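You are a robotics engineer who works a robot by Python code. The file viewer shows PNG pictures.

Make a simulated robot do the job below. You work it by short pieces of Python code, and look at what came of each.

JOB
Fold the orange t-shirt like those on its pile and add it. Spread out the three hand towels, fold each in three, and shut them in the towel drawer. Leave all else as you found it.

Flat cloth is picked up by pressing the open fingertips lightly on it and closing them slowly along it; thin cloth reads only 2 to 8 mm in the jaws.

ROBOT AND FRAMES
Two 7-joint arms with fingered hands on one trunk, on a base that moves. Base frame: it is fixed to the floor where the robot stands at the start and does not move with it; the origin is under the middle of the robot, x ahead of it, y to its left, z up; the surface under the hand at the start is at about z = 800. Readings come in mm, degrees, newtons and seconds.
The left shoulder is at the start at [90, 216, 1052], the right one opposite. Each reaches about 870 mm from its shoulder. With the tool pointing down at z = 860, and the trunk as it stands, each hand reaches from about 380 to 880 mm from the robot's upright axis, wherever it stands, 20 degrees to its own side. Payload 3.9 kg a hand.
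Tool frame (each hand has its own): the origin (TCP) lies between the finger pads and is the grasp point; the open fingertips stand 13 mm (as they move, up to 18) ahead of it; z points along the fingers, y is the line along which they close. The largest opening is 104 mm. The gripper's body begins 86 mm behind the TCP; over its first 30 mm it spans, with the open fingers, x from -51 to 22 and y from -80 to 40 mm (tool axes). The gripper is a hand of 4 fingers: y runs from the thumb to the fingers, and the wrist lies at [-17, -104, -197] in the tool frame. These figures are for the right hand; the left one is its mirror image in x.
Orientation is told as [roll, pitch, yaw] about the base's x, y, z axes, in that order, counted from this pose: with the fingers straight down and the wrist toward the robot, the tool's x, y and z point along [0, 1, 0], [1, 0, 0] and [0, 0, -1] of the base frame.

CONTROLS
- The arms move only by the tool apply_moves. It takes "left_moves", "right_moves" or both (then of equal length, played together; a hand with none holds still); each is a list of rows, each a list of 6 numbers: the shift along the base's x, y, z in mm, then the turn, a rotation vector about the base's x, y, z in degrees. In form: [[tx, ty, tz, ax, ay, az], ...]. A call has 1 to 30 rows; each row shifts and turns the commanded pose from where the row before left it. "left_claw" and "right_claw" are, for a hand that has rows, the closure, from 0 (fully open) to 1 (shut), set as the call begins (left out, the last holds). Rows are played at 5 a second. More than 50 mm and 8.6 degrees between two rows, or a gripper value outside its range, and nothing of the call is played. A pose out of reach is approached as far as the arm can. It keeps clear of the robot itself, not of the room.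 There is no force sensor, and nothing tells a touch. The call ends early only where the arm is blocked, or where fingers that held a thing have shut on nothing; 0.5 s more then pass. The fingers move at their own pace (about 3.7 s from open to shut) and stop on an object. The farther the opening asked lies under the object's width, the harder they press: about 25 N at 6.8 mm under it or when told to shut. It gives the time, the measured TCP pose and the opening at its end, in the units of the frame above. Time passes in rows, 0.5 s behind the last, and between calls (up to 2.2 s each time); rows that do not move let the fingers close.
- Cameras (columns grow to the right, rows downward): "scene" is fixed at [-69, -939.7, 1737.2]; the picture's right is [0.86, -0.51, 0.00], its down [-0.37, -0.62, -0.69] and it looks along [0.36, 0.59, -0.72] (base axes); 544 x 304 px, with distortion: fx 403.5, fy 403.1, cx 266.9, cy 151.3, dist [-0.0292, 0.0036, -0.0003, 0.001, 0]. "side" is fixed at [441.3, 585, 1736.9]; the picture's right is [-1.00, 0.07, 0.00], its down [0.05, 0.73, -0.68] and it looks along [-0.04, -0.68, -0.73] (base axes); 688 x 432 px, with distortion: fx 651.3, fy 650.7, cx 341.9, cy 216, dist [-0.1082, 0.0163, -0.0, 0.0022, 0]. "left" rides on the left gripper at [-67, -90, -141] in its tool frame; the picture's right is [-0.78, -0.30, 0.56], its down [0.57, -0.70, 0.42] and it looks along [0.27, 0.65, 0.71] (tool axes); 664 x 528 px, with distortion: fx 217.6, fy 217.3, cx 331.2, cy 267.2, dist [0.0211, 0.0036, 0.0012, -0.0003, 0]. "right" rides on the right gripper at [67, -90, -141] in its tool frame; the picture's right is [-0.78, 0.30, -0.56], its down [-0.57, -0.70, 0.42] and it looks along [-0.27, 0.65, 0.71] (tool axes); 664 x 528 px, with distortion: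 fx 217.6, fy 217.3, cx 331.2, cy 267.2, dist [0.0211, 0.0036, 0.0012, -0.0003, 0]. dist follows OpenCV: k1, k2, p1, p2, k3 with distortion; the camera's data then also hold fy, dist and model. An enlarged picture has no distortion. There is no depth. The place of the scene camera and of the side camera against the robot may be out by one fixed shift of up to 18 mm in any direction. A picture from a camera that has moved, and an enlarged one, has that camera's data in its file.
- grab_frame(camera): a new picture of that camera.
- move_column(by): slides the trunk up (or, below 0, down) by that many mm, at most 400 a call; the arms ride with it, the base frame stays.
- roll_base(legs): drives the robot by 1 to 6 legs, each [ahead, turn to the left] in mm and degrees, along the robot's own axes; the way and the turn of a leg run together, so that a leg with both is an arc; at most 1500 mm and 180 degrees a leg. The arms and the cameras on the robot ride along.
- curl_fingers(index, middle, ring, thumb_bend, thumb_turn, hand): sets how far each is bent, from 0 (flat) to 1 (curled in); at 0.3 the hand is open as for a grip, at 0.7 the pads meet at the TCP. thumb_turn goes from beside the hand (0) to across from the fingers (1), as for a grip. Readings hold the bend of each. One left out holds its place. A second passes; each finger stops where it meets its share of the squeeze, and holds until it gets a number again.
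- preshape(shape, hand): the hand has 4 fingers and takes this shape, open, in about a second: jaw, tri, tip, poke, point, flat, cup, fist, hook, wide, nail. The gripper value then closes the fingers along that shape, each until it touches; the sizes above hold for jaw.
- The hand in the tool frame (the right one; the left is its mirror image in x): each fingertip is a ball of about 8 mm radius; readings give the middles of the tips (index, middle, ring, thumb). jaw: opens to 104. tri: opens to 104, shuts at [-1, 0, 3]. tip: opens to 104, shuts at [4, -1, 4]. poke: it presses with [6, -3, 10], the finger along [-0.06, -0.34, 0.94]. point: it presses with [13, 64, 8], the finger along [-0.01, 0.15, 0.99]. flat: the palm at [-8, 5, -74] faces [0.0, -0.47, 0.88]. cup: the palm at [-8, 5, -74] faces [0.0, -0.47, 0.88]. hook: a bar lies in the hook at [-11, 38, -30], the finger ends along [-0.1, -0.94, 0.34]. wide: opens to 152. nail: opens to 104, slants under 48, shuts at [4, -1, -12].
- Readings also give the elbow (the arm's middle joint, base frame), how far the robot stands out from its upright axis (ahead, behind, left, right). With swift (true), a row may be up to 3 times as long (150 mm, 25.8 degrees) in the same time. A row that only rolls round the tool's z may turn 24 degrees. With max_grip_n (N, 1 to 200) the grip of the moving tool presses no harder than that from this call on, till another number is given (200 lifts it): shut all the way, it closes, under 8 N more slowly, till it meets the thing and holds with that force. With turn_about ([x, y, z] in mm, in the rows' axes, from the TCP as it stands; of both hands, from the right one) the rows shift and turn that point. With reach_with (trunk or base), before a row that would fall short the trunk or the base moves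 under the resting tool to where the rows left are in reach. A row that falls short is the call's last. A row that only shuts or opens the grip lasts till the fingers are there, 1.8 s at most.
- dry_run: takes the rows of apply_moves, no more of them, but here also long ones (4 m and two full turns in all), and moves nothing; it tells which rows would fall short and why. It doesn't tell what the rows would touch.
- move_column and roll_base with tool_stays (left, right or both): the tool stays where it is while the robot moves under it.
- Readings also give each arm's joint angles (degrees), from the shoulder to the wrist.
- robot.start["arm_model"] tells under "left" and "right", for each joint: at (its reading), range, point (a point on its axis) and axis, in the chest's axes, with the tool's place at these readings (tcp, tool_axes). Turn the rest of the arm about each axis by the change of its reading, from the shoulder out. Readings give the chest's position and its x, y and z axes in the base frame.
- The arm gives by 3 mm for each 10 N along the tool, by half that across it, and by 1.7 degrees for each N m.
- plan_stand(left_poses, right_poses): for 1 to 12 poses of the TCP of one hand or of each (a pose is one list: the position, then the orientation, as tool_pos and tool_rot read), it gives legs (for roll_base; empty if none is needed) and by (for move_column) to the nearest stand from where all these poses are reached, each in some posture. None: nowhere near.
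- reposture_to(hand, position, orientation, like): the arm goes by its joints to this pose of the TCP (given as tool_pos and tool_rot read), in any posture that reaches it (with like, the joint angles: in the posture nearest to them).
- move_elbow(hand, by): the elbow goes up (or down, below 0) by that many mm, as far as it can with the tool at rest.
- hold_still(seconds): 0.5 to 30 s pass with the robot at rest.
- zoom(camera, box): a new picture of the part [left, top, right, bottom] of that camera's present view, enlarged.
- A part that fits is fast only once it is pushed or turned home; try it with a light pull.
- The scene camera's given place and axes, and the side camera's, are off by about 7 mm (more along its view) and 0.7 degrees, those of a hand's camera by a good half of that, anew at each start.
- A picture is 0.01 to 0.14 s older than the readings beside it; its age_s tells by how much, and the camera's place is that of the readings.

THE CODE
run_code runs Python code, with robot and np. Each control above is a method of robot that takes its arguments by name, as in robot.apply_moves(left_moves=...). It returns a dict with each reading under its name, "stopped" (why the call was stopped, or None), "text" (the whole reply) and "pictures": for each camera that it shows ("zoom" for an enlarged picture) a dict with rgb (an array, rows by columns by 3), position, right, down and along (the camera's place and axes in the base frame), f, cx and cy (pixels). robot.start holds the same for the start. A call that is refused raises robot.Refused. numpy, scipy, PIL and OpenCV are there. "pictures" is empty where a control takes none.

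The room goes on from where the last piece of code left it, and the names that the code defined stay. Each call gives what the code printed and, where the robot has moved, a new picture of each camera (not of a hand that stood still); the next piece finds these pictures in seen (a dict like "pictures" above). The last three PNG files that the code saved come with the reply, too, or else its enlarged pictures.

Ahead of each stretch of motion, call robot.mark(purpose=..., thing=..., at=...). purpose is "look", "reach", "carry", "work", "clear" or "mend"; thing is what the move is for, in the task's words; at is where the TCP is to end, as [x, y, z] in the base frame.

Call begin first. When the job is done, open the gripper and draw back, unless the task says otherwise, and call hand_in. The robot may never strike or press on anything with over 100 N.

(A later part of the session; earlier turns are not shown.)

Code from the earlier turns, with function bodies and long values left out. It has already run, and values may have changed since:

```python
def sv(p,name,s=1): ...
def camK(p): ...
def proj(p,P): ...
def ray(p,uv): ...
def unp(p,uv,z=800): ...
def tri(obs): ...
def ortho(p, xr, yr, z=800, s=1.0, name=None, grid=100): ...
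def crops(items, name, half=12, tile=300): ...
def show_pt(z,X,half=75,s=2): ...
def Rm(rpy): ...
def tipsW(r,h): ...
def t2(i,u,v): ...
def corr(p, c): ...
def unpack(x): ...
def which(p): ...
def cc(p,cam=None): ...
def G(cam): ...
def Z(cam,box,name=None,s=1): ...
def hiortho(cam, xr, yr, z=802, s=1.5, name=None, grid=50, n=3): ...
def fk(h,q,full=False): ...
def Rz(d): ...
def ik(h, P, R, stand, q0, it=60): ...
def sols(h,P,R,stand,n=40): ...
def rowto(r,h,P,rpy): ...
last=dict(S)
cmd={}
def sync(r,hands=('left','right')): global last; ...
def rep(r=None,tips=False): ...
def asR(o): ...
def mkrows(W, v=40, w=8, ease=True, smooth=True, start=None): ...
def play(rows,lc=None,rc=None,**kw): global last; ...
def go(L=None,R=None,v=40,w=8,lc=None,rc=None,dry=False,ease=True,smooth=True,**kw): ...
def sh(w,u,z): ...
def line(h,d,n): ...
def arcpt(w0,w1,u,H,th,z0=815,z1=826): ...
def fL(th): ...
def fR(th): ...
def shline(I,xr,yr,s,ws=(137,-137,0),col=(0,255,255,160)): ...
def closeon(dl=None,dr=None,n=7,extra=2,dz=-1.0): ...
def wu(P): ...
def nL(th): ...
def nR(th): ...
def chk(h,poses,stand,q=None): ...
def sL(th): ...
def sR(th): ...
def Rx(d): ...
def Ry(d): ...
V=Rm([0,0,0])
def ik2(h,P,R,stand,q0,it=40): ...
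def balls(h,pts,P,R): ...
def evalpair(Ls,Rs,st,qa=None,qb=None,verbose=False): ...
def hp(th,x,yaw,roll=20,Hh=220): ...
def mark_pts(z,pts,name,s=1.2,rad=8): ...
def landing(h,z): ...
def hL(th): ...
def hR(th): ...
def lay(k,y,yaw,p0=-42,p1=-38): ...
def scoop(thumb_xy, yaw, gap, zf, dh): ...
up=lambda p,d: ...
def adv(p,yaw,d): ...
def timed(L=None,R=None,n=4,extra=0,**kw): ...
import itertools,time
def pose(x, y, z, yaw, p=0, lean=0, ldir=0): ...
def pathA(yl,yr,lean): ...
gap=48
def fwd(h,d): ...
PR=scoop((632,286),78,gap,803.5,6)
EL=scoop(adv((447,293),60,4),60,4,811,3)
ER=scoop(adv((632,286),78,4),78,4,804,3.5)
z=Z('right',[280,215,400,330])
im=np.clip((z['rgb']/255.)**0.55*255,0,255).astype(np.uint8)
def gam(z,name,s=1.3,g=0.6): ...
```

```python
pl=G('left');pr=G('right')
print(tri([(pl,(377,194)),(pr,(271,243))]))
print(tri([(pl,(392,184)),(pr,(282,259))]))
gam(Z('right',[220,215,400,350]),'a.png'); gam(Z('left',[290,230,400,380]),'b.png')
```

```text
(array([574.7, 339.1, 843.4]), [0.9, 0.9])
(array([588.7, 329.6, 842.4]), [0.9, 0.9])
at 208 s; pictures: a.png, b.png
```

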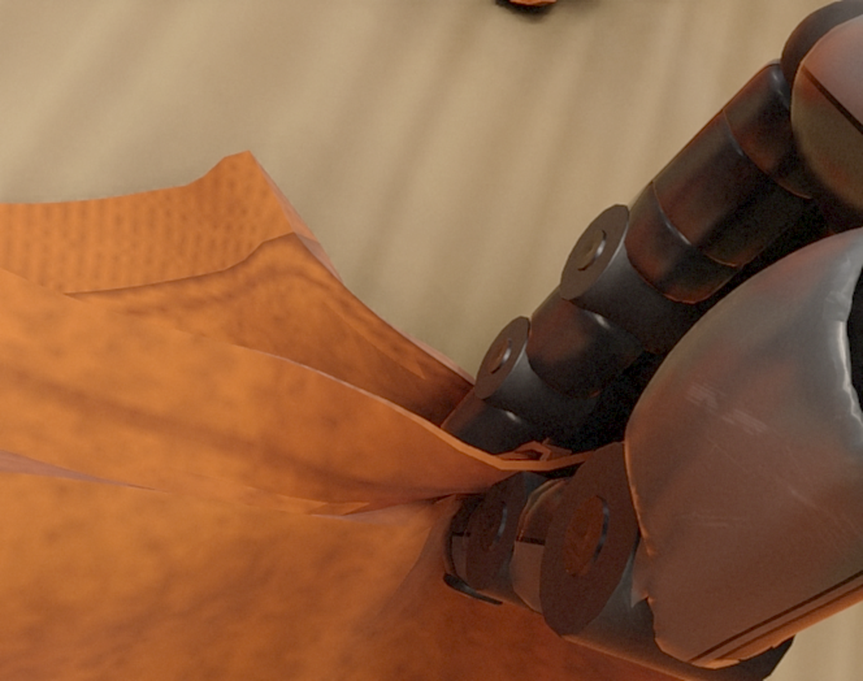

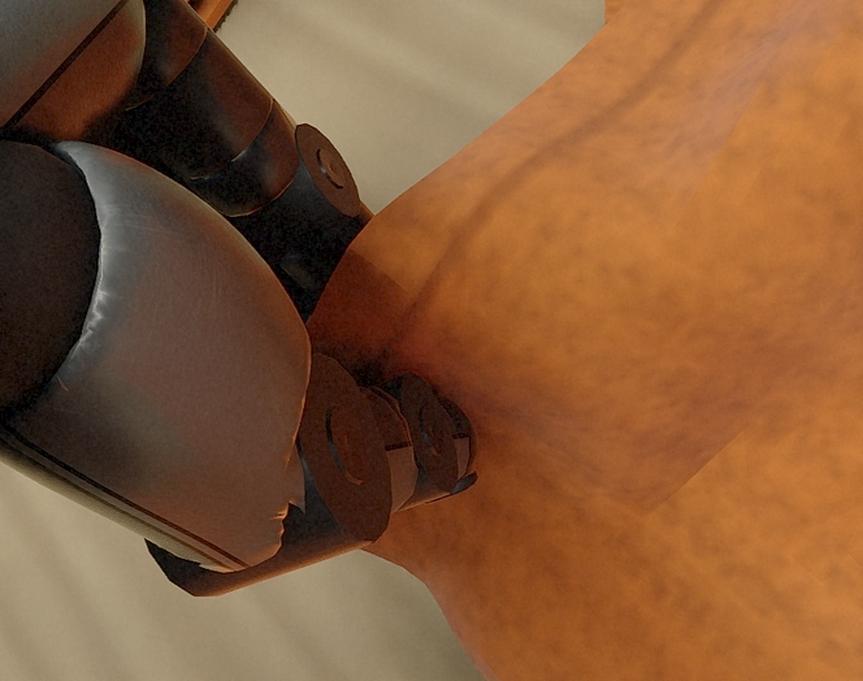

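```python
def layp(k,side,yaw,p0,p1):
    x=668-286*k; yc=600-(x-490)*np.tan(np.radians(3)); off={'l':98,'r':-83}[side]
    return (np.array([x+off*0.052,yc+off,1135-272*k]),Ry(p0+(p1-p0)*k)@Rz(yaw)@V)
res=[];t0=time.time()
for st in itertools.product([-180,-120,-60,0],[200,290,380,480],[10,25,40],[1178]):
    for yl,yr,p0,p1 in [(-33,-15,-35,-35),(-33,-15,-30,-15)]:
        ks=[0,.5,1]
        m,c,_,_=evalpair([layp(k,'l',yl,p0,p1) for k in ks],[layp(k,'r',yr,p0,p1) for k in ks],st); res.append((round(m),round(c),st,yl,yr,p0,p1))
res.sort(key=lambda r:-r[0]); print(time.time()-t0)
for r in res[:25]: print(r)
```

```text
5.141501188278198
(20, 33, (-120, 480, 10, 1178), -33, -15, -35, -35)
(19, 33, (-180, 480, 10, 1178), -33, -15, -35, -35)
(17, 33, (-120, 380, 10, 1178), -33, -15, -35, -35)
(16, 33, (-120, 480, 25, 1178), -33, -15, -35, -35)
(15, 33, (-60, 480, 10, 1178), -33, -15, -35, -35)
(13, 33, (-60, 480, 25, 1178), -33, -15, -35, -35)
(13, 33, (0, 480, 25, 1178), -33, -15, -35, -35)
(12, 33, (-60, 380, 10, 1178), -33, -15, -35, -35)
(12, 33, (-60, 380, 25, 1178), -33, -15, -35, -35)
(12, 33, (0, 380, 10, 1178), -33, -15, -35, -35)
(12, 33, (0, 480, 10, 1178), -33, -15, -35, -35)
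(11, 32, (-120, 480, 10, 1178), -33, -15, -30, -15)
(11, 33, (-60, 290, 10, 1178), -33, -15, -35, -35)
(11, 32, (-60, 290, 10, 1178), -33, -15, -30, -15)
(10, 33, (-120, 290, 10, 1178), -33, -15, -35, -35)
(10, 33, (-60, 290, 25, 1178), -33, -15, -35, -35)
(10, 32, (0, 290, 10, 1178), -33, -15, -30, -15)
(9, 32, (-120, 380, 10, 1178), -33, -15, -30, -15)
(9, 32, (-60, 480, 10, 1178), -33, -15, -30, -15)
(9, 32, (-60, 480, 25, 1178), -33, -15, -30, -15)
(9, 32, (0, 200, 25, 1178), -33, -15, -30, -15)
(8, 32, (-60, 290, 25, 1178), -33, -15, -30, -15)
(8, 32, (-60, 380, 10, 1178), -33, -15, -30, -15)
(8, 33, (0, 290, 10, 1178), -33, -15, -35, -35)
(6, 32, (0, 290, 25, 1178), -33, -15, -30, -15)
at 208 s; pictures: none, as the robot has not moved
```

```python
for st in [(-60,340,20,1178),(-80,360,20,1178),(-90,380,18,1178),(-70,360,20,1220)]:
    ks=[0,.5,1]
    print(st,evalpair([layp(k,'l',-33,-35,-35) for k in ks],[layp(k,'r',-15,-35,-35) for k in ks],st,verbose=True)[:2])
def pair(c,z,ang,lean,half=90.5,yl=60,yr=78,p=0):
    # ang: turn of the pair from its present line (left at -x); lean: fingers toward the print side
    u=Rz(ang)@np.array([-1,0,0.]); Lr=Rz(ang)@Rx(lean)
    return (np.r_[c,z]+half*u,Lr@Rz(yl)@Rm([0,p,0])),(np.r_[c,z]-half*u,Lr@Rz(yr)@Rm([0,p,0]))
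W=[pair((544,262),980,0,0,p=3),pair((530,250),1105,-8,12),pair((470,285),1175,-40,25),pair((420,315),1190,-72,32)]
print(W[-1][0][1][:,2])
evalpair([w[0] for w in W],[w[1] for w in W],(-23.7,9.7,35.3,1178),last['left_joint angles'],last['right_joint angles'],True)
_=go(L=[w[0] for w in W],R=[w[1] for w in W],v=30,w=5,dry=True)
```

```text
L [ 673  689 1135] [ 73  44 -48  72  80 -37 -22] e0 elz1168 | R [ 664  508 1135] [ 74  34 -63  87   9 -96  95] e0 elz1149 | m19 clr33
 L [530 696 999] [ 43  65 -48 109  56 -22   0] e0 elz1108 | R [521 515 999] [  39   13  -53   98  -33 -104   86] e0 elz968 | m11 clr33
 L [387 704 863] [  5  70 -38 119  24  -5  13] e0 elz1064 | R [378 523 863] [  14    3  -66   94  -58 -101   97] e0 elz899 | m14 clr33
(-60, 340, 20, 1178) (np.float64(11.472207717440568), np.float64(32.71155331754372))
 L [ 673  689 1135] [ 76  39 -49  67  79 -37 -23] e0 elz1171 | R [ 664  508 1135] [ 73  36 -61  86   9 -93  94] e0 elz1148 | m22 clr33
 L [530 696 999] [ 45  60 -49 106  52 -24   2] e0 elz1096 | R [521 515 999] [  42   20  -55  101  -27 -103   89] e0 elz984 | m12 clr33
 L [387 704 863] [  9  66 -41 118  20  -9  15] e0 elz1047 | R [378 523 863] [  15    8  -64   97  -56 -100   97] e0 elz901 | m15 clr33
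(-80, 360, 20, 1178) (np.float64(11.625688767514859), np.float64(32.71155331754372))
 L [ 673  689 1135] [ 75  40 -50  68  76 -36 -18] e0 elz1170 | R [ 664  508 1135] [ 73  36 -61  85   9 -90  93] e0 elz1147 | m25 clr33
 L [530 696 999] [ 44  60 -49 107  46 -25   8] e0 elz1092 | R [521 515 999] [  45   24  -58  102  -21 -103   93] e0 elz1001 | m12 clr33
 L [387 704 863] [  7  64 -40 118  13 -11  20] e0 elz1037 | R [378 523 863] [ 16  11 -65  99 -53 -99  97] e0 elz903 | m16 clr33
(-90, 380, 18, 1178) (np.float64(12.264270498239668), np.float64(32.71155331754372))
 L [ 673  689 1135] [ 71  41 -50  72  76 -33 -20] e0 elz1191 | R [ 664  508 1135] [ 68  36 -62  88   4 -93  96] e0 elz1165 | m22 clr33
 L [530 696 999] [ 40  59 -50 105  46 -20   3] e0 elz1118 | R [521 515 999] [  38   20  -58   99  -30 -101   93] e0 elz1011 | m14 clr33
 L [387 704 863] [  5  61 -41 114  23  -7   6] e0 elz1064 | R [378 523 863] [ 14   9 -68  92 -55 -99 104] e0 elz941 | m16 clr33
(-70, 360, 20, 1220) (np.float64(13.734089775913674), np.float64(32.71155331754372))
[ 0.5   0.16 -0.85]
 L [454 262 980] [ 91  30 -84 106  62 -96 119] e0 elz1216 | R [634 262 980] [ 61  55 -49  87  80 -65  -2] e0 elz1138 | m19 clr30
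 L [ 440  263 1105] [ 110   35  -85  113   69 -100  113] e0 elz1318 | R [ 620  237 1105] [ 59  71 -41 105  84 -56  13] e0 elz1182 | m15 clr32
 L [ 401  343 1175] [ 80  57 -58 133  42 -91  69] e0 elz1220 | R [ 539  227 1175] [ 58  78 -41 134  44 -71  73] e0 elz1198 | m10 clr32
 L [ 392  401 1190] [ 58  78 -38 133  60 -48  29] e0 elz1199 | R [ 448  229 1190] [ 111   65  -88  141   52 -108  124] e0 elz1337 | m3 clr32
23 rows: every row is in reach
left fingertips at the last pose, as now bent (base frame): [[396.0, 394.0, 1187.0], [398.0, 411.0, 1191.0], [397.0, 429.0, 1198.0], [381.0, 405.0, 1181.0]]
right fingertips at the last pose, as now bent (base frame): [[451.0, 236.0, 1190.0], [456.0, 219.0, 1186.0], [452.0, 200.0, 1187.0], [437.0, 227.0, 1181.0]]
at 208 s; pictures: scene, side
```

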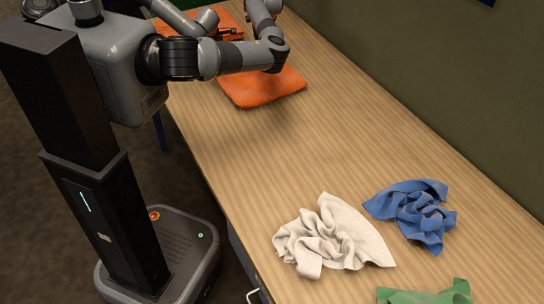

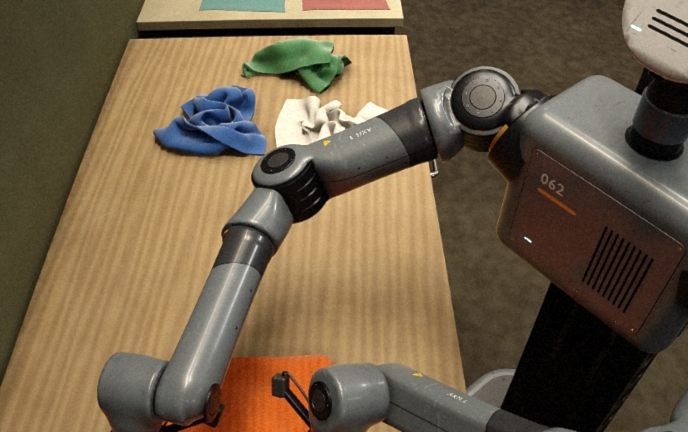

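```python
res=[]
for cz in (1178,1238):
  for ang in (-40,-50,-58):
    for lean in (15,25,35):
      for b in (20,28,35,42):
        c=np.array([-23.7,9.7])+525*np.array([np.cos(np.radians(b)),np.sin(np.radians(b))])
        w=pair(c,1185,ang,lean); m,cl,qa,qb=evalpair([W[1][0],w[0]],[W[1][1],w[1]],(-23.7,9.7,35.3,cz),last['left_joint angles'],last['right_joint angles'])
        m,cl,qa,qb=evalpair([w[0]],[w[1]],(-23.7,9.7,35.3,cz),qa,qb)
        res.append((round(m),round(cl),cz,ang,lean,b,qa.round().astype(int).tolist(),qb.round().astype(int).tolist()))
res.sort(key=lambda r:-r[0])
for r in res[:8]: print(r)
print([r for r in res if r[2]==1178][:4])
```

```text
(9, 32, 1178, -58, 15, 42, [62, 90, -34, 135, 81, -62, 34], [103, 59, -72, 131, 64, -100, 107])
(8, 32, 1178, -40, 15, 28, [88, 61, -56, 135, 61, -91, 73], [65, 82, -38, 136, 63, -79, 70])
(8, 32, 1178, -50, 15, 35, [71, 73, -41, 136, 66, -79, 53], [82, 69, -54, 135, 58, -94, 88])
(8, 32, 1178, -58, 15, 35, [69, 74, -39, 133, 71, -72, 42], [91, 70, -62, 136, 61, -99, 99])
(6, 32, 1178, -40, 15, 20, [99, 50, -65, 129, 62, -93, 82], [57, 104, -33, 138, 75, -61, 64])
(5, 32, 1178, -40, 15, 35, [77, 72, -46, 139, 63, -88, 66], [74, 69, -47, 132, 57, -87, 76])
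(5, 32, 1178, -50, 15, 28, [80, 62, -50, 133, 61, -84, 60], [69, 80, -42, 139, 60, -89, 81])
(5, 32, 1178, -50, 15, 42, [61, 88, -32, 139, 75, -69, 45], [93, 60, -64, 130, 58, -96, 96])
[(9, 32, 1178, -58, 15, 42, [62, 90, -34, 135, 81, -62, 34], [103, 59, -72, 131, 64, -100, 107]), (8, 32, 1178, -40, 15, 28, [88, 61, -56, 135, 61, -91, 73], [65, 82, -38, 136, 63, -79, 70]), (8, 32, 1178, -50, 15, 35, [71, 73, -41, 136, 66, -79, 53], [82, 69, -54, 135, 58, -94, 88]), (8, 32, 1178, -58, 15, 35, [69, 74, -39, 133, 71, -72, 42], [91, 70, -62, 136, 61, -99, 99])]
at 208 s; pictures: none, as the robot has not moved
```

```python
print(evalpair([layp(k,'l',-33,-35,-35) for k in ks],[layp(k,'r',-15,-35,-35) for k in ks],(-105,365,18,1178))[:2])
c=np.array([-23.7,9.7])+560*np.array([np.cos(np.radians(36)),np.sin(np.radians(36))]); print(c)
W=[pair((544,262),980,0,0,p=3),pair((530,255),1110,-8,8),pair((485,295),1172,-32,12),pair(c,1185,-55,14)]
print(evalpair([w[0] for w in W],[w[1] for w in W],(-23.7,9.7,35.3,1178),last['left_joint angles'],last['right_joint angles'],True)[:2])
_=go(L=[w[0] for w in W],R=[w[1] for w in W],v=28,w=5,dry=True)
robot.mark(purpose='carry',thing='folded orange t-shirt to its pile',at=[387,704,863])
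go(L=[w[0] for w in W[:2]],R=[w[1] for w in W[:2]],v=28,w=5); rep()
Z('scene',[170,0,330,110],'c.png',1.5); Z('side',[40,280,400,432],'a.png',1.5)
```

```text
(np.float64(13.046359093276592), np.float64(32.71155331754372))
[429.35 338.86]
 L [454 262 980] [ 91  30 -84 106  62 -96 119] e0 elz1216 | R [634 262 980] [ 61  55 -49  87  80 -65  -2] e0 elz1138 | m19 clr30
 L [ 440  268 1110] [108  37 -82 112  70 -99 111] e0 elz1311 | R [ 620  242 1110] [ 63  68 -42 102  84 -62  12] e0 elz1185 | m16 clr32
 L [ 408  343 1172] [ 90  57 -62 125  60 -92  76] e0 elz1261 | R [ 562  247 1172] [ 69  72 -44 119  64 -73  55] e0 elz1212 | m19 clr32
 L [ 377  413 1185] [ 71  72 -43 127  70 -72  41] e0 elz1222 | R [ 481  265 1185] [ 88  65 -61 128  58 -96  92] e0 elz1261 | m16 clr32
(np.float64(16.021898238376508), np.float64(30.033339292632107))
20 rows: every row is in reach
left fingertips at the last pose, as now bent (base frame): [[382.0, 407.0, 1181.0], [380.0, 425.0, 1184.0], [376.0, 442.0, 1188.0], [364.0, 412.0, 1179.0]]
right fingertips at the last pose, as now bent (base frame): [[482.0, 272.0, 1183.0], [490.0, 256.0, 1180.0], [493.0, 238.0, 1183.0], [469.0, 258.0, 1179.0]]
t 210.7 stopped None base [-23.7, 9.7, 35.3] chest [-23.0, 9.8, 1179.0]
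  left [440.2, 267.4, 1110.6] [4.0, -6.7, 51.9] gap 0.0 q [116, 39, -90, 113, 76, -92, 113] el [108, 411, 1349]
  right [619.4, 242.3, 1110.2] [1.8, -7.8, 69.9] gap 0.0 q [59, 65, -36, 102, 81, -66, 12] el [457, -188, 1167]
at 211 s; pictures: scene, right, left, side, c.png, a.png
```

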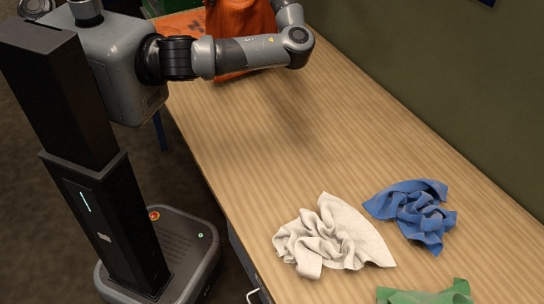

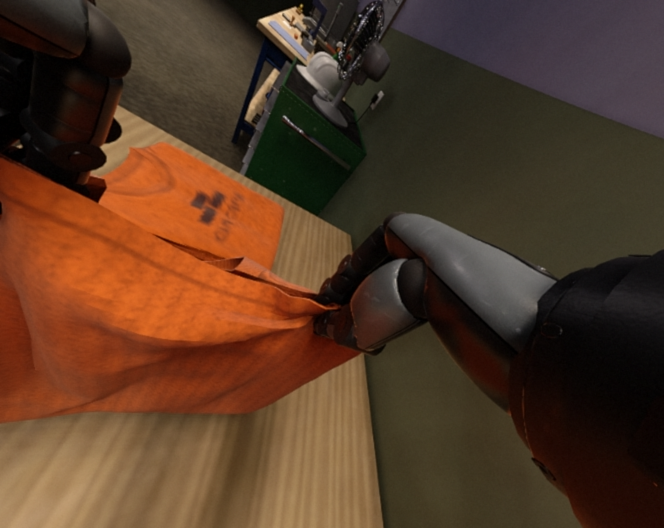

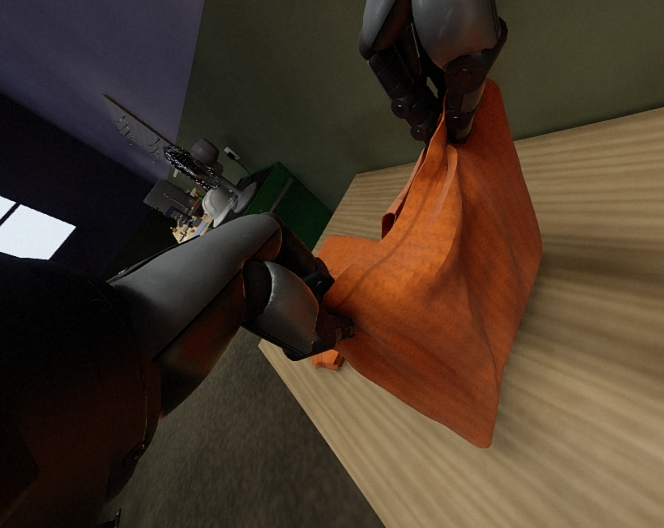

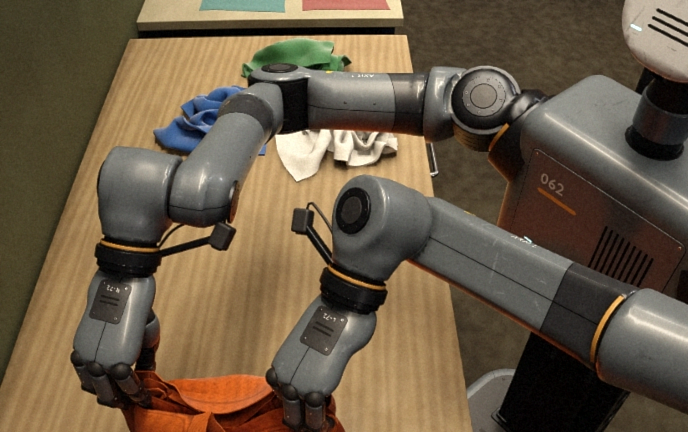

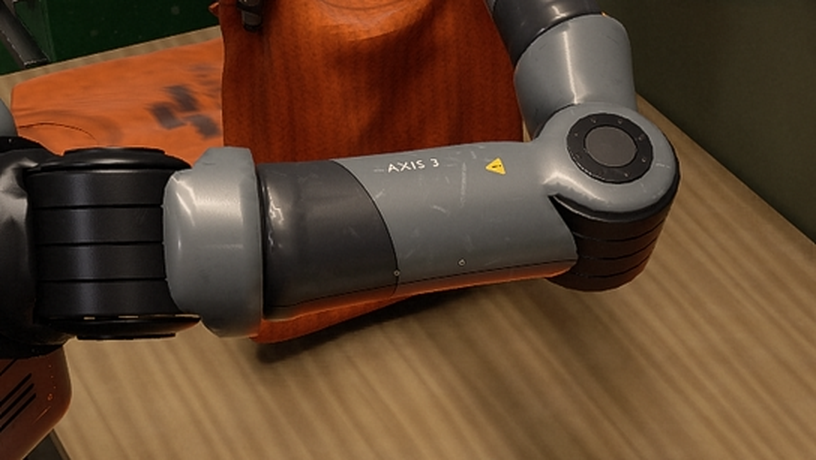

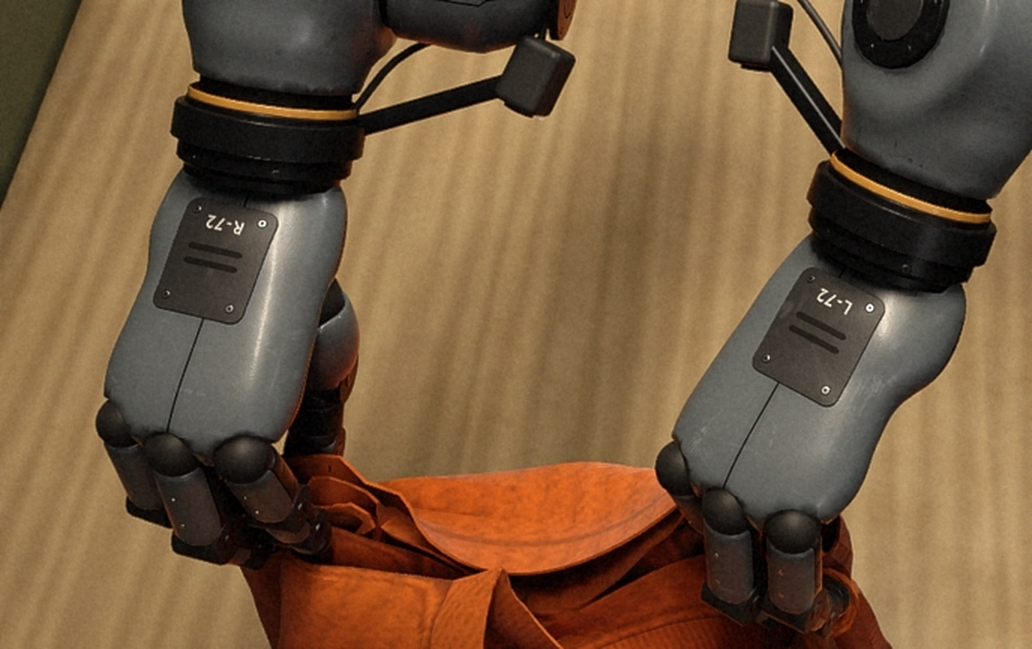

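```python
go(L=[w[0] for w in W[2:]],R=[w[1] for w in W[2:]],v=28,w=5); rep()
Z('scene',[150,0,310,110],'c.png',1.5); Z('side',[140,260,520,432],'a.png',1.5)
```

```text
t 215.0 stopped None base [-23.7, 9.7, 35.3] chest [-22.9, 9.8, 1178.4]
  left [377.4, 413.0, 1185.0] [7.0, -12.1, 4.5] gap 0.0 q [108, 84, -85, 129, 77, -53, 48] el [-100, 501, 1323]
  right [482.2, 264.6, 1184.6] [3.0, -13.6, 22.8] gap 0.0 q [77, 57, -49, 126, 50, -104, 86] el [466, -120, 1209]
at 215 s; pictures: scene, right, left, side, c.png, a.png
```

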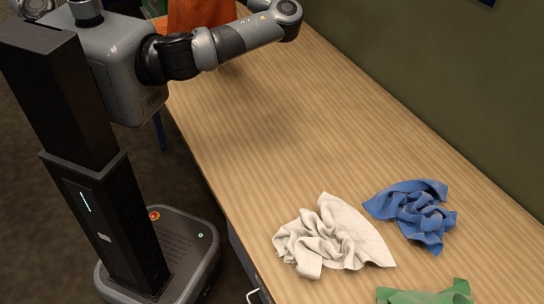

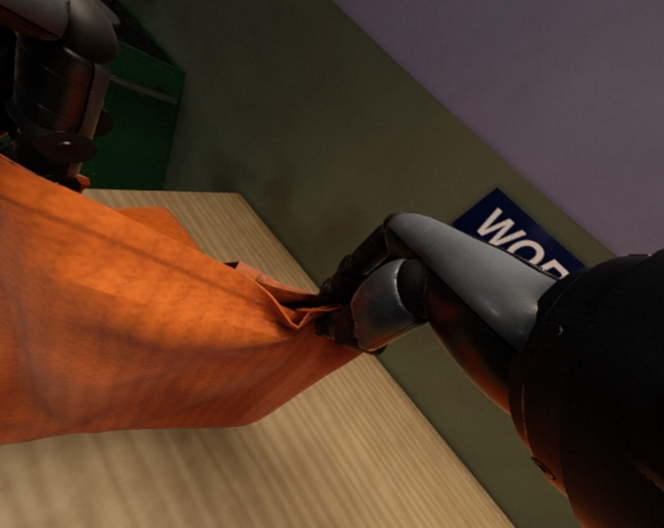

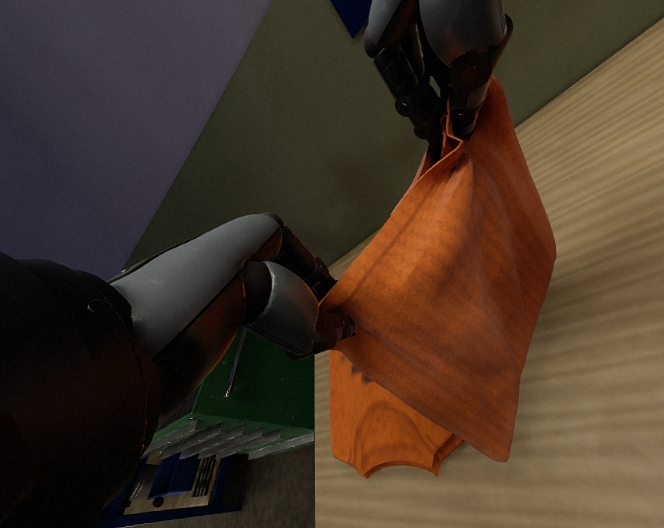

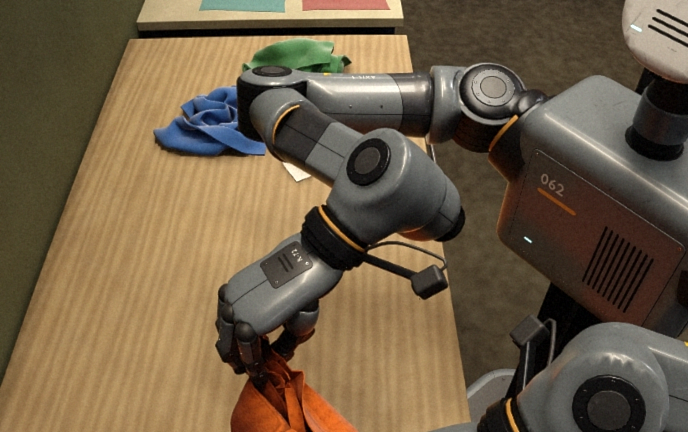

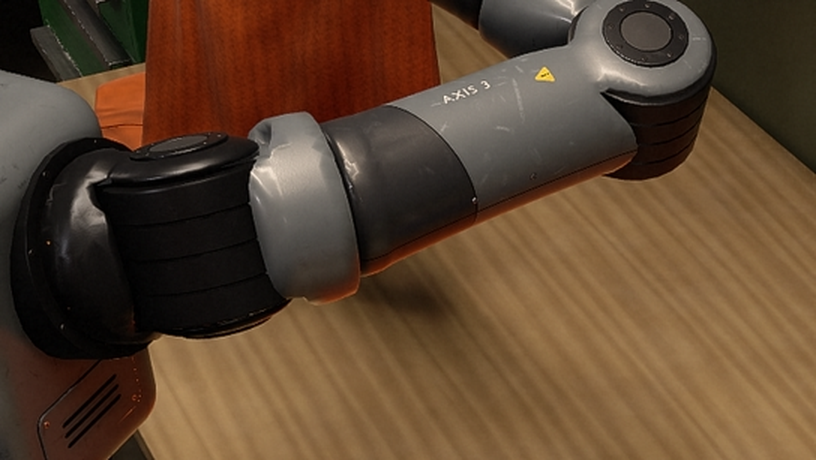

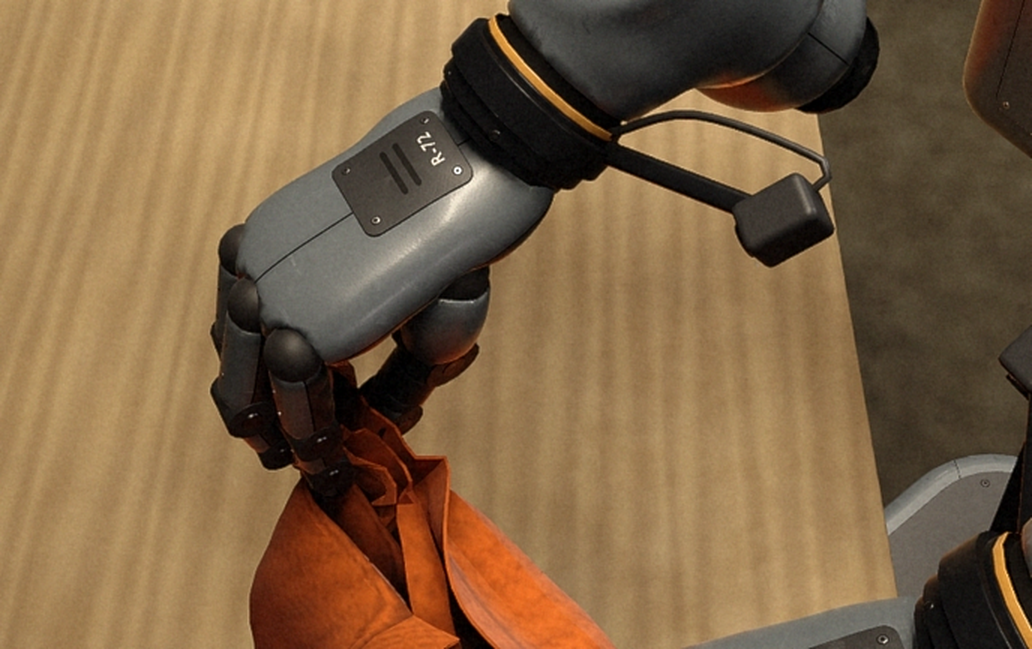

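```python
pl2=G('left');pr2=G('right')
print('far bottom corner',tri([(pl2,(555,257)),(pr2,(250,425))]))
for z in (870,890,910): print(z,unp(pl2,(506,461),z))
print('cab top front-left corner',tri([(pl,(123,129)),(pl2,(191,413))]))
print('pile collar tips',unp(pl2,np.array([(368,478),(439,477),(330,455),(464,440)]),840))
sv(pl,'a.png',1.4); sv(pl2,'b.png',1.4)
```

```text
far bottom corner (array([497.4, 211.5, 890.3]), [2.4, 2.4])
870 [[299.3 425.3 870. ]]
890 [[297.9 420.4 890. ]]
910 [[296.6 415.6 910. ]]
cab top front-left corner (array([ 567.2, 1310.6,  976.4]), [1.5, 1.5])
pile collar tips [[313.3 671.3 840. ]
 [297.6 534.2 840. ]
 [361.1 765.6 840. ]
 [330.7 473.9 840. ]]
at 216 s; pictures: a.png, b.png
```

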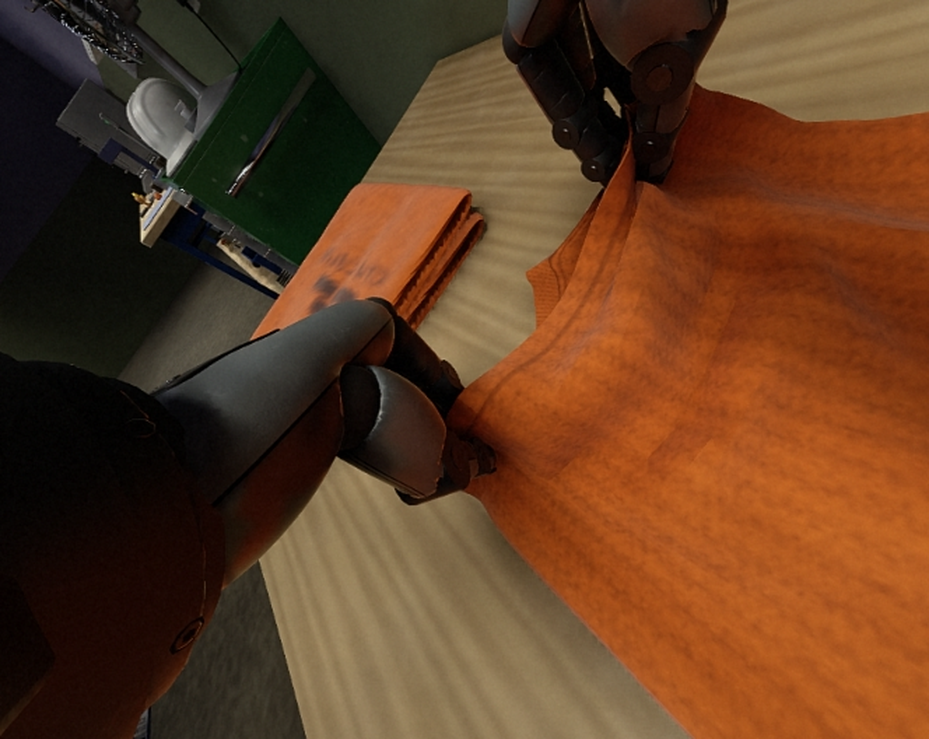

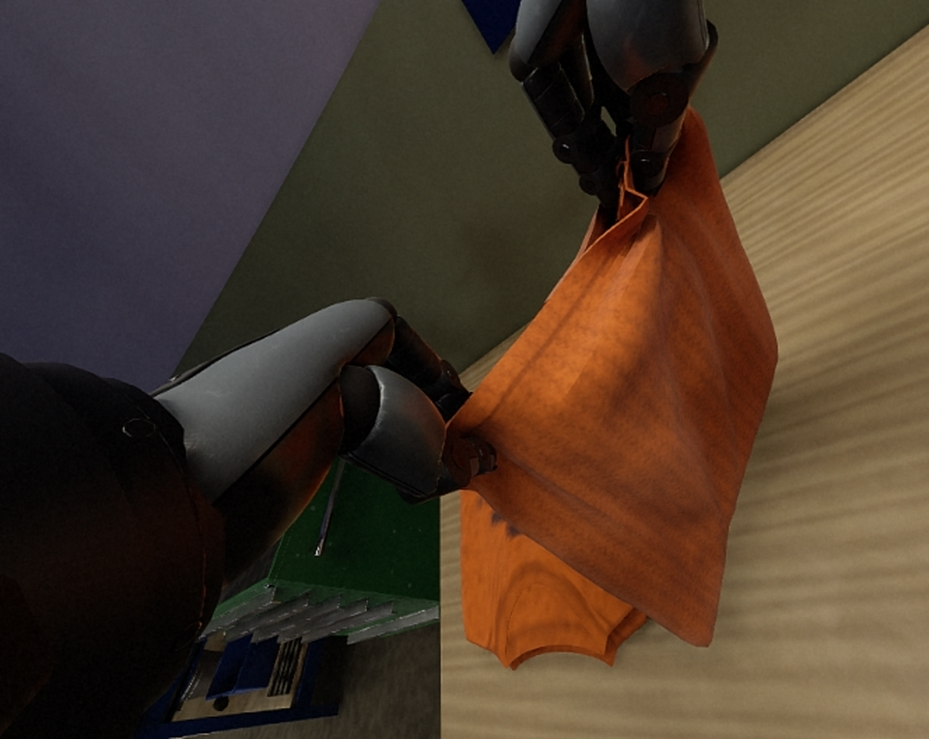

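```python
r=robot.roll_base(legs=[[0,66.6],[368,0],[0,-84]]); sync(r); rep()
pl=G('left');pr=G('right'); sv(pl,'a.png',1.4); sv(pr,'b.png',1.4); Z('scene',[100,0,300,110],'c.png',1.5)
```

```text
t 225.0 stopped None base [-87.9, 367.1, 16.2] chest [-87.7, 366.0, 1178.6]
  left [422.9, 617.3, 1184.8] [7.0, -12.2, -14.9] gap 0.0 q [108, 85, -84, 129, 78, -52, 47] el [-1, 856, 1322]
  right [472.1, 442.3, 1184.7] [3.0, -13.6, 3.4] gap 0.0 q [77, 56, -49, 126, 50, -104, 86] el [333, 85, 1209]
at 226 s; pictures: scene, right, left, side, a.png, b.png, c.png
```

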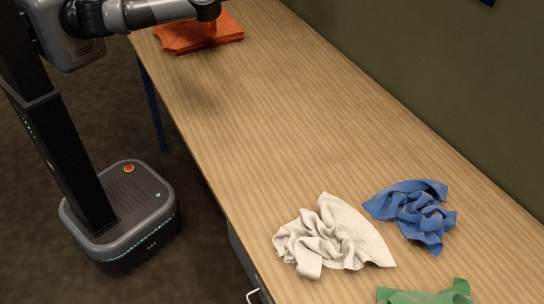

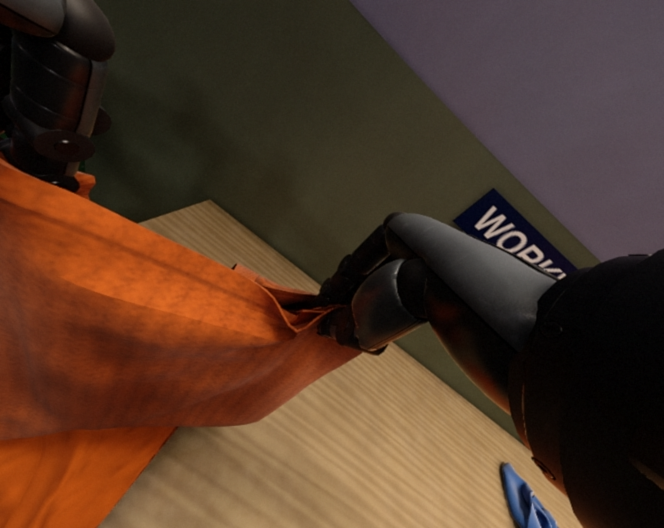

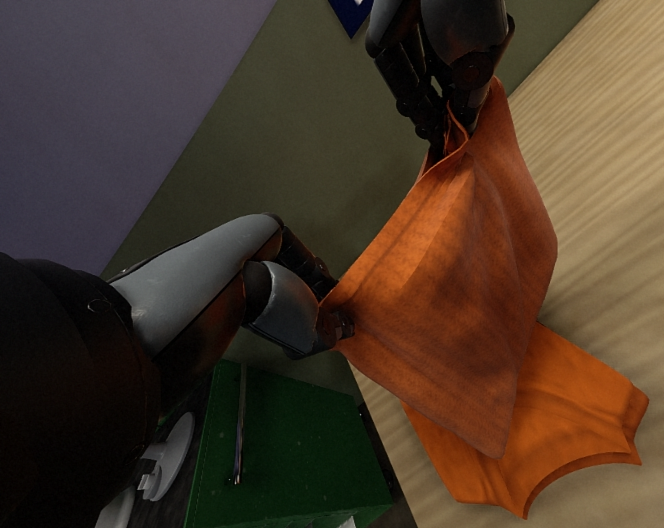

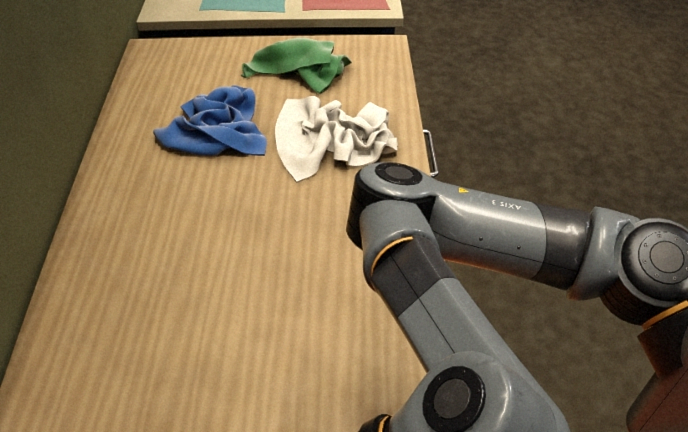

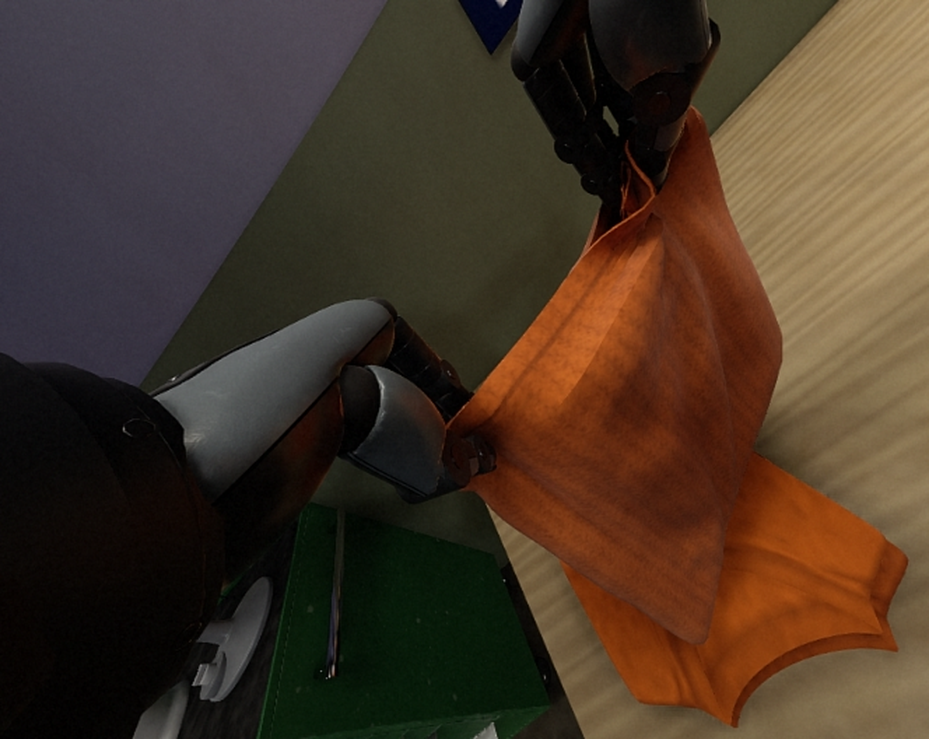

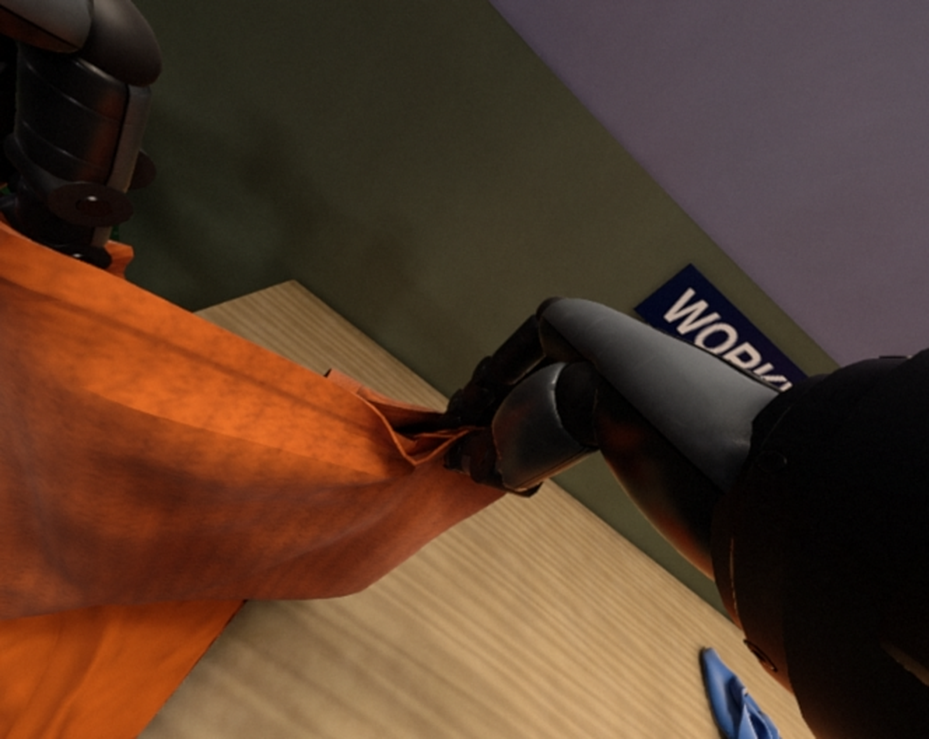

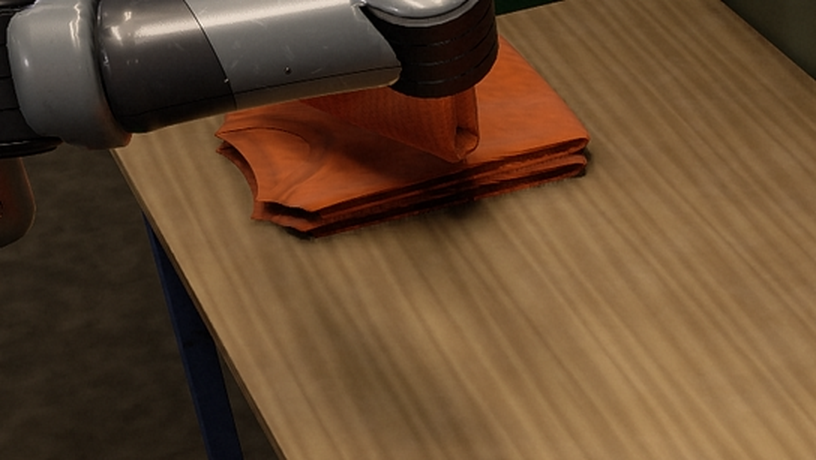

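```python
ortho(pl,(260,720),(420,800),838,2,'a.png',20)
hiortho('scene',(260,720),(420,800),838,2,'b.png',20)
zs=Z('scene',[100,0,300,110])
print('far bottom corner',tri([(pl,(557,254)),(pr,(255,422)),(zs,np.array([462,160])/1.5)]))
print('near',unp(pl,(500,457),890))
print('pile fold corners',unp(zs,np.array([(590,135),(508,42)])/1.5,838))
```

```text
far bottom corner (array([473. , 385.2, 901.5]), [4.2, 2.8, 5.7])
near [[355.7 652.3 890. ]]
pile fold corners [[661.1 466.2 838. ]
 [680.2 697.4 838. ]]
at 226 s; pictures: a.png, b.png
```

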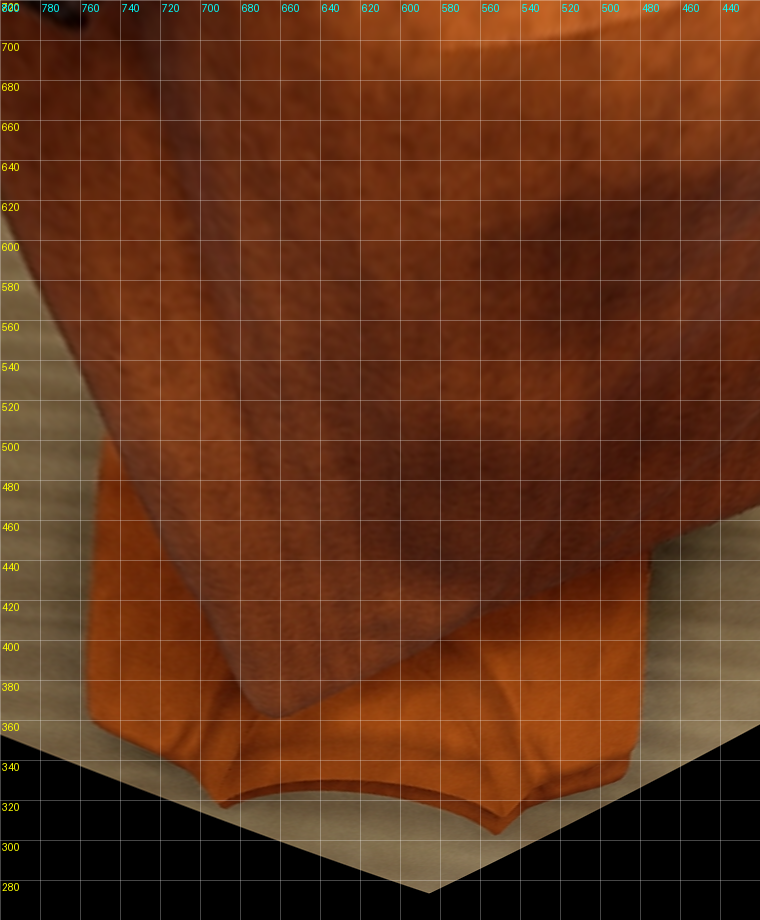

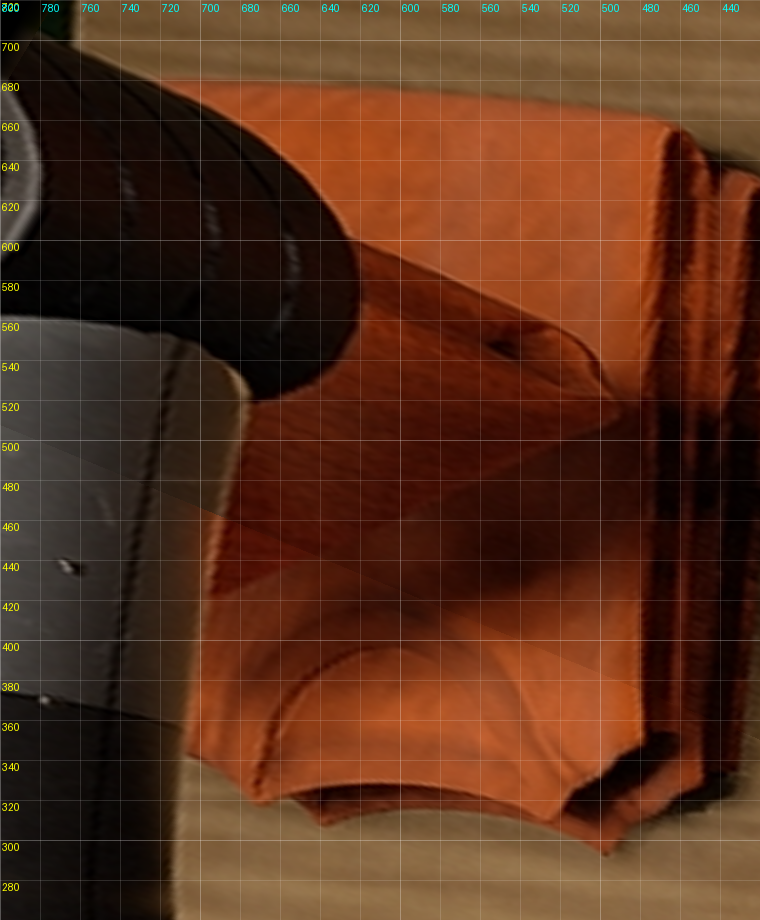

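```python
A0=pair((692,600),1158,-98,33)
st=(-87.9,367.1,16.2,1178.6)
A1=pair((540,608),1000,-95,35); A2=pair((385,615),862,-93,35)
print(evalpair([A0[0],A1[0],A2[0]],[A0[1],A1[1],A2[1]],st,last['left_joint angles'],last['right_joint angles'],True)[:2])
_=go(L=[A0[0],A1[0],A2[0]],R=[A0[1],A1[1],A2[1]],v=40,w=8,dry=True)
```

```text
L [ 705  690 1158] [ 85  32 -44  42  96 -46 -46] e0 elz1210 | R [ 679  510 1158] [ 83  27 -66  70  15 -91  92] e0 elz1182 | m17 clr32
 L [ 548  698 1000] [ 46  63 -49 103  62 -21  -4] e0 elz1110 | R [ 532  518 1000] [  50   19  -60   94  -19 -104   94] e0 elz1016 | m11 clr32
 L [390 705 862] [  3  67 -36 118  20  -7  16] e0 elz1049 | R [380 525 862] [  19    6  -67   94  -53 -100   96] e0 elz907 | m15 clr32
(np.float64(11.102382856868417), np.float64(31.676850930671478))
20 rows: every row is in reach
left fingertips at the last pose, as now bent (base frame): [[391.0, 698.0, 859.0], [399.0, 713.0, 863.0], [403.0, 730.0, 871.0], [381.0, 712.0, 853.0]]
right fingertips at the last pose, as now bent (base frame): [[385.0, 531.0, 862.0], [385.0, 513.0, 859.0], [374.0, 497.0, 859.0], [370.0, 524.0, 853.0]]
at 226 s; pictures: scene, side
```

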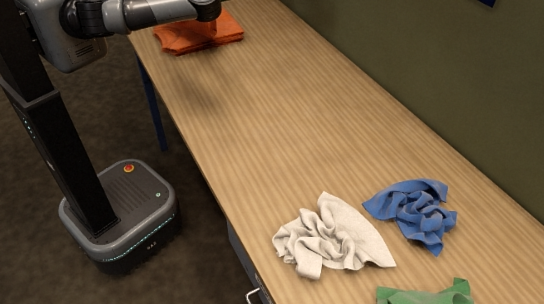

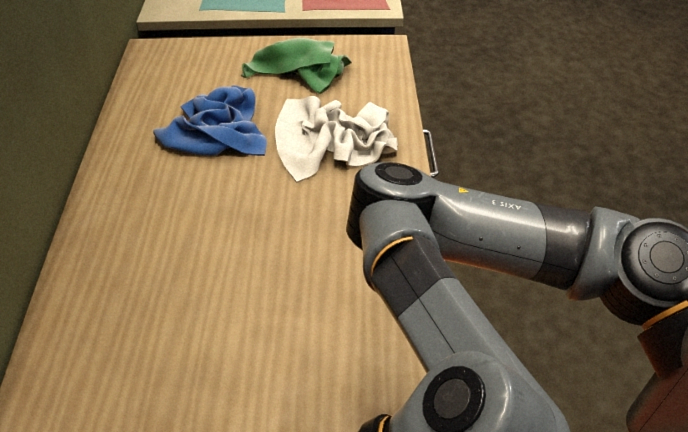

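```python
go(L=[A0[0]],R=[A0[1]],v=28,w=4); rep()
pl=G('left');pr=G('right'); sv(pl,'a.png',1.4); sv(pr,'b.png',1.4); zs=Z('scene',[130,0,290,90],'c.png',1.5)
```

```text
t 228.6 stopped None base [-87.9, 367.1, 16.2] chest [-88.2, 366.4, 1178.8]
  left [704.3, 689.5, 1158.6] [18.1, -28.2, -42.4] gap 0.0 q [90, 36, -61, 41, 113, -41, -48] el [192, 737, 1234]
  right [678.6, 510.2, 1158.3] [7.5, -32.3, -22.1] gap 0.0 q [88, 30, -73, 72, 22, -90, 97] el [346, 228, 1205]
at 230 s; pictures: scene, right, left, side, a.png, b.png, c.png
```

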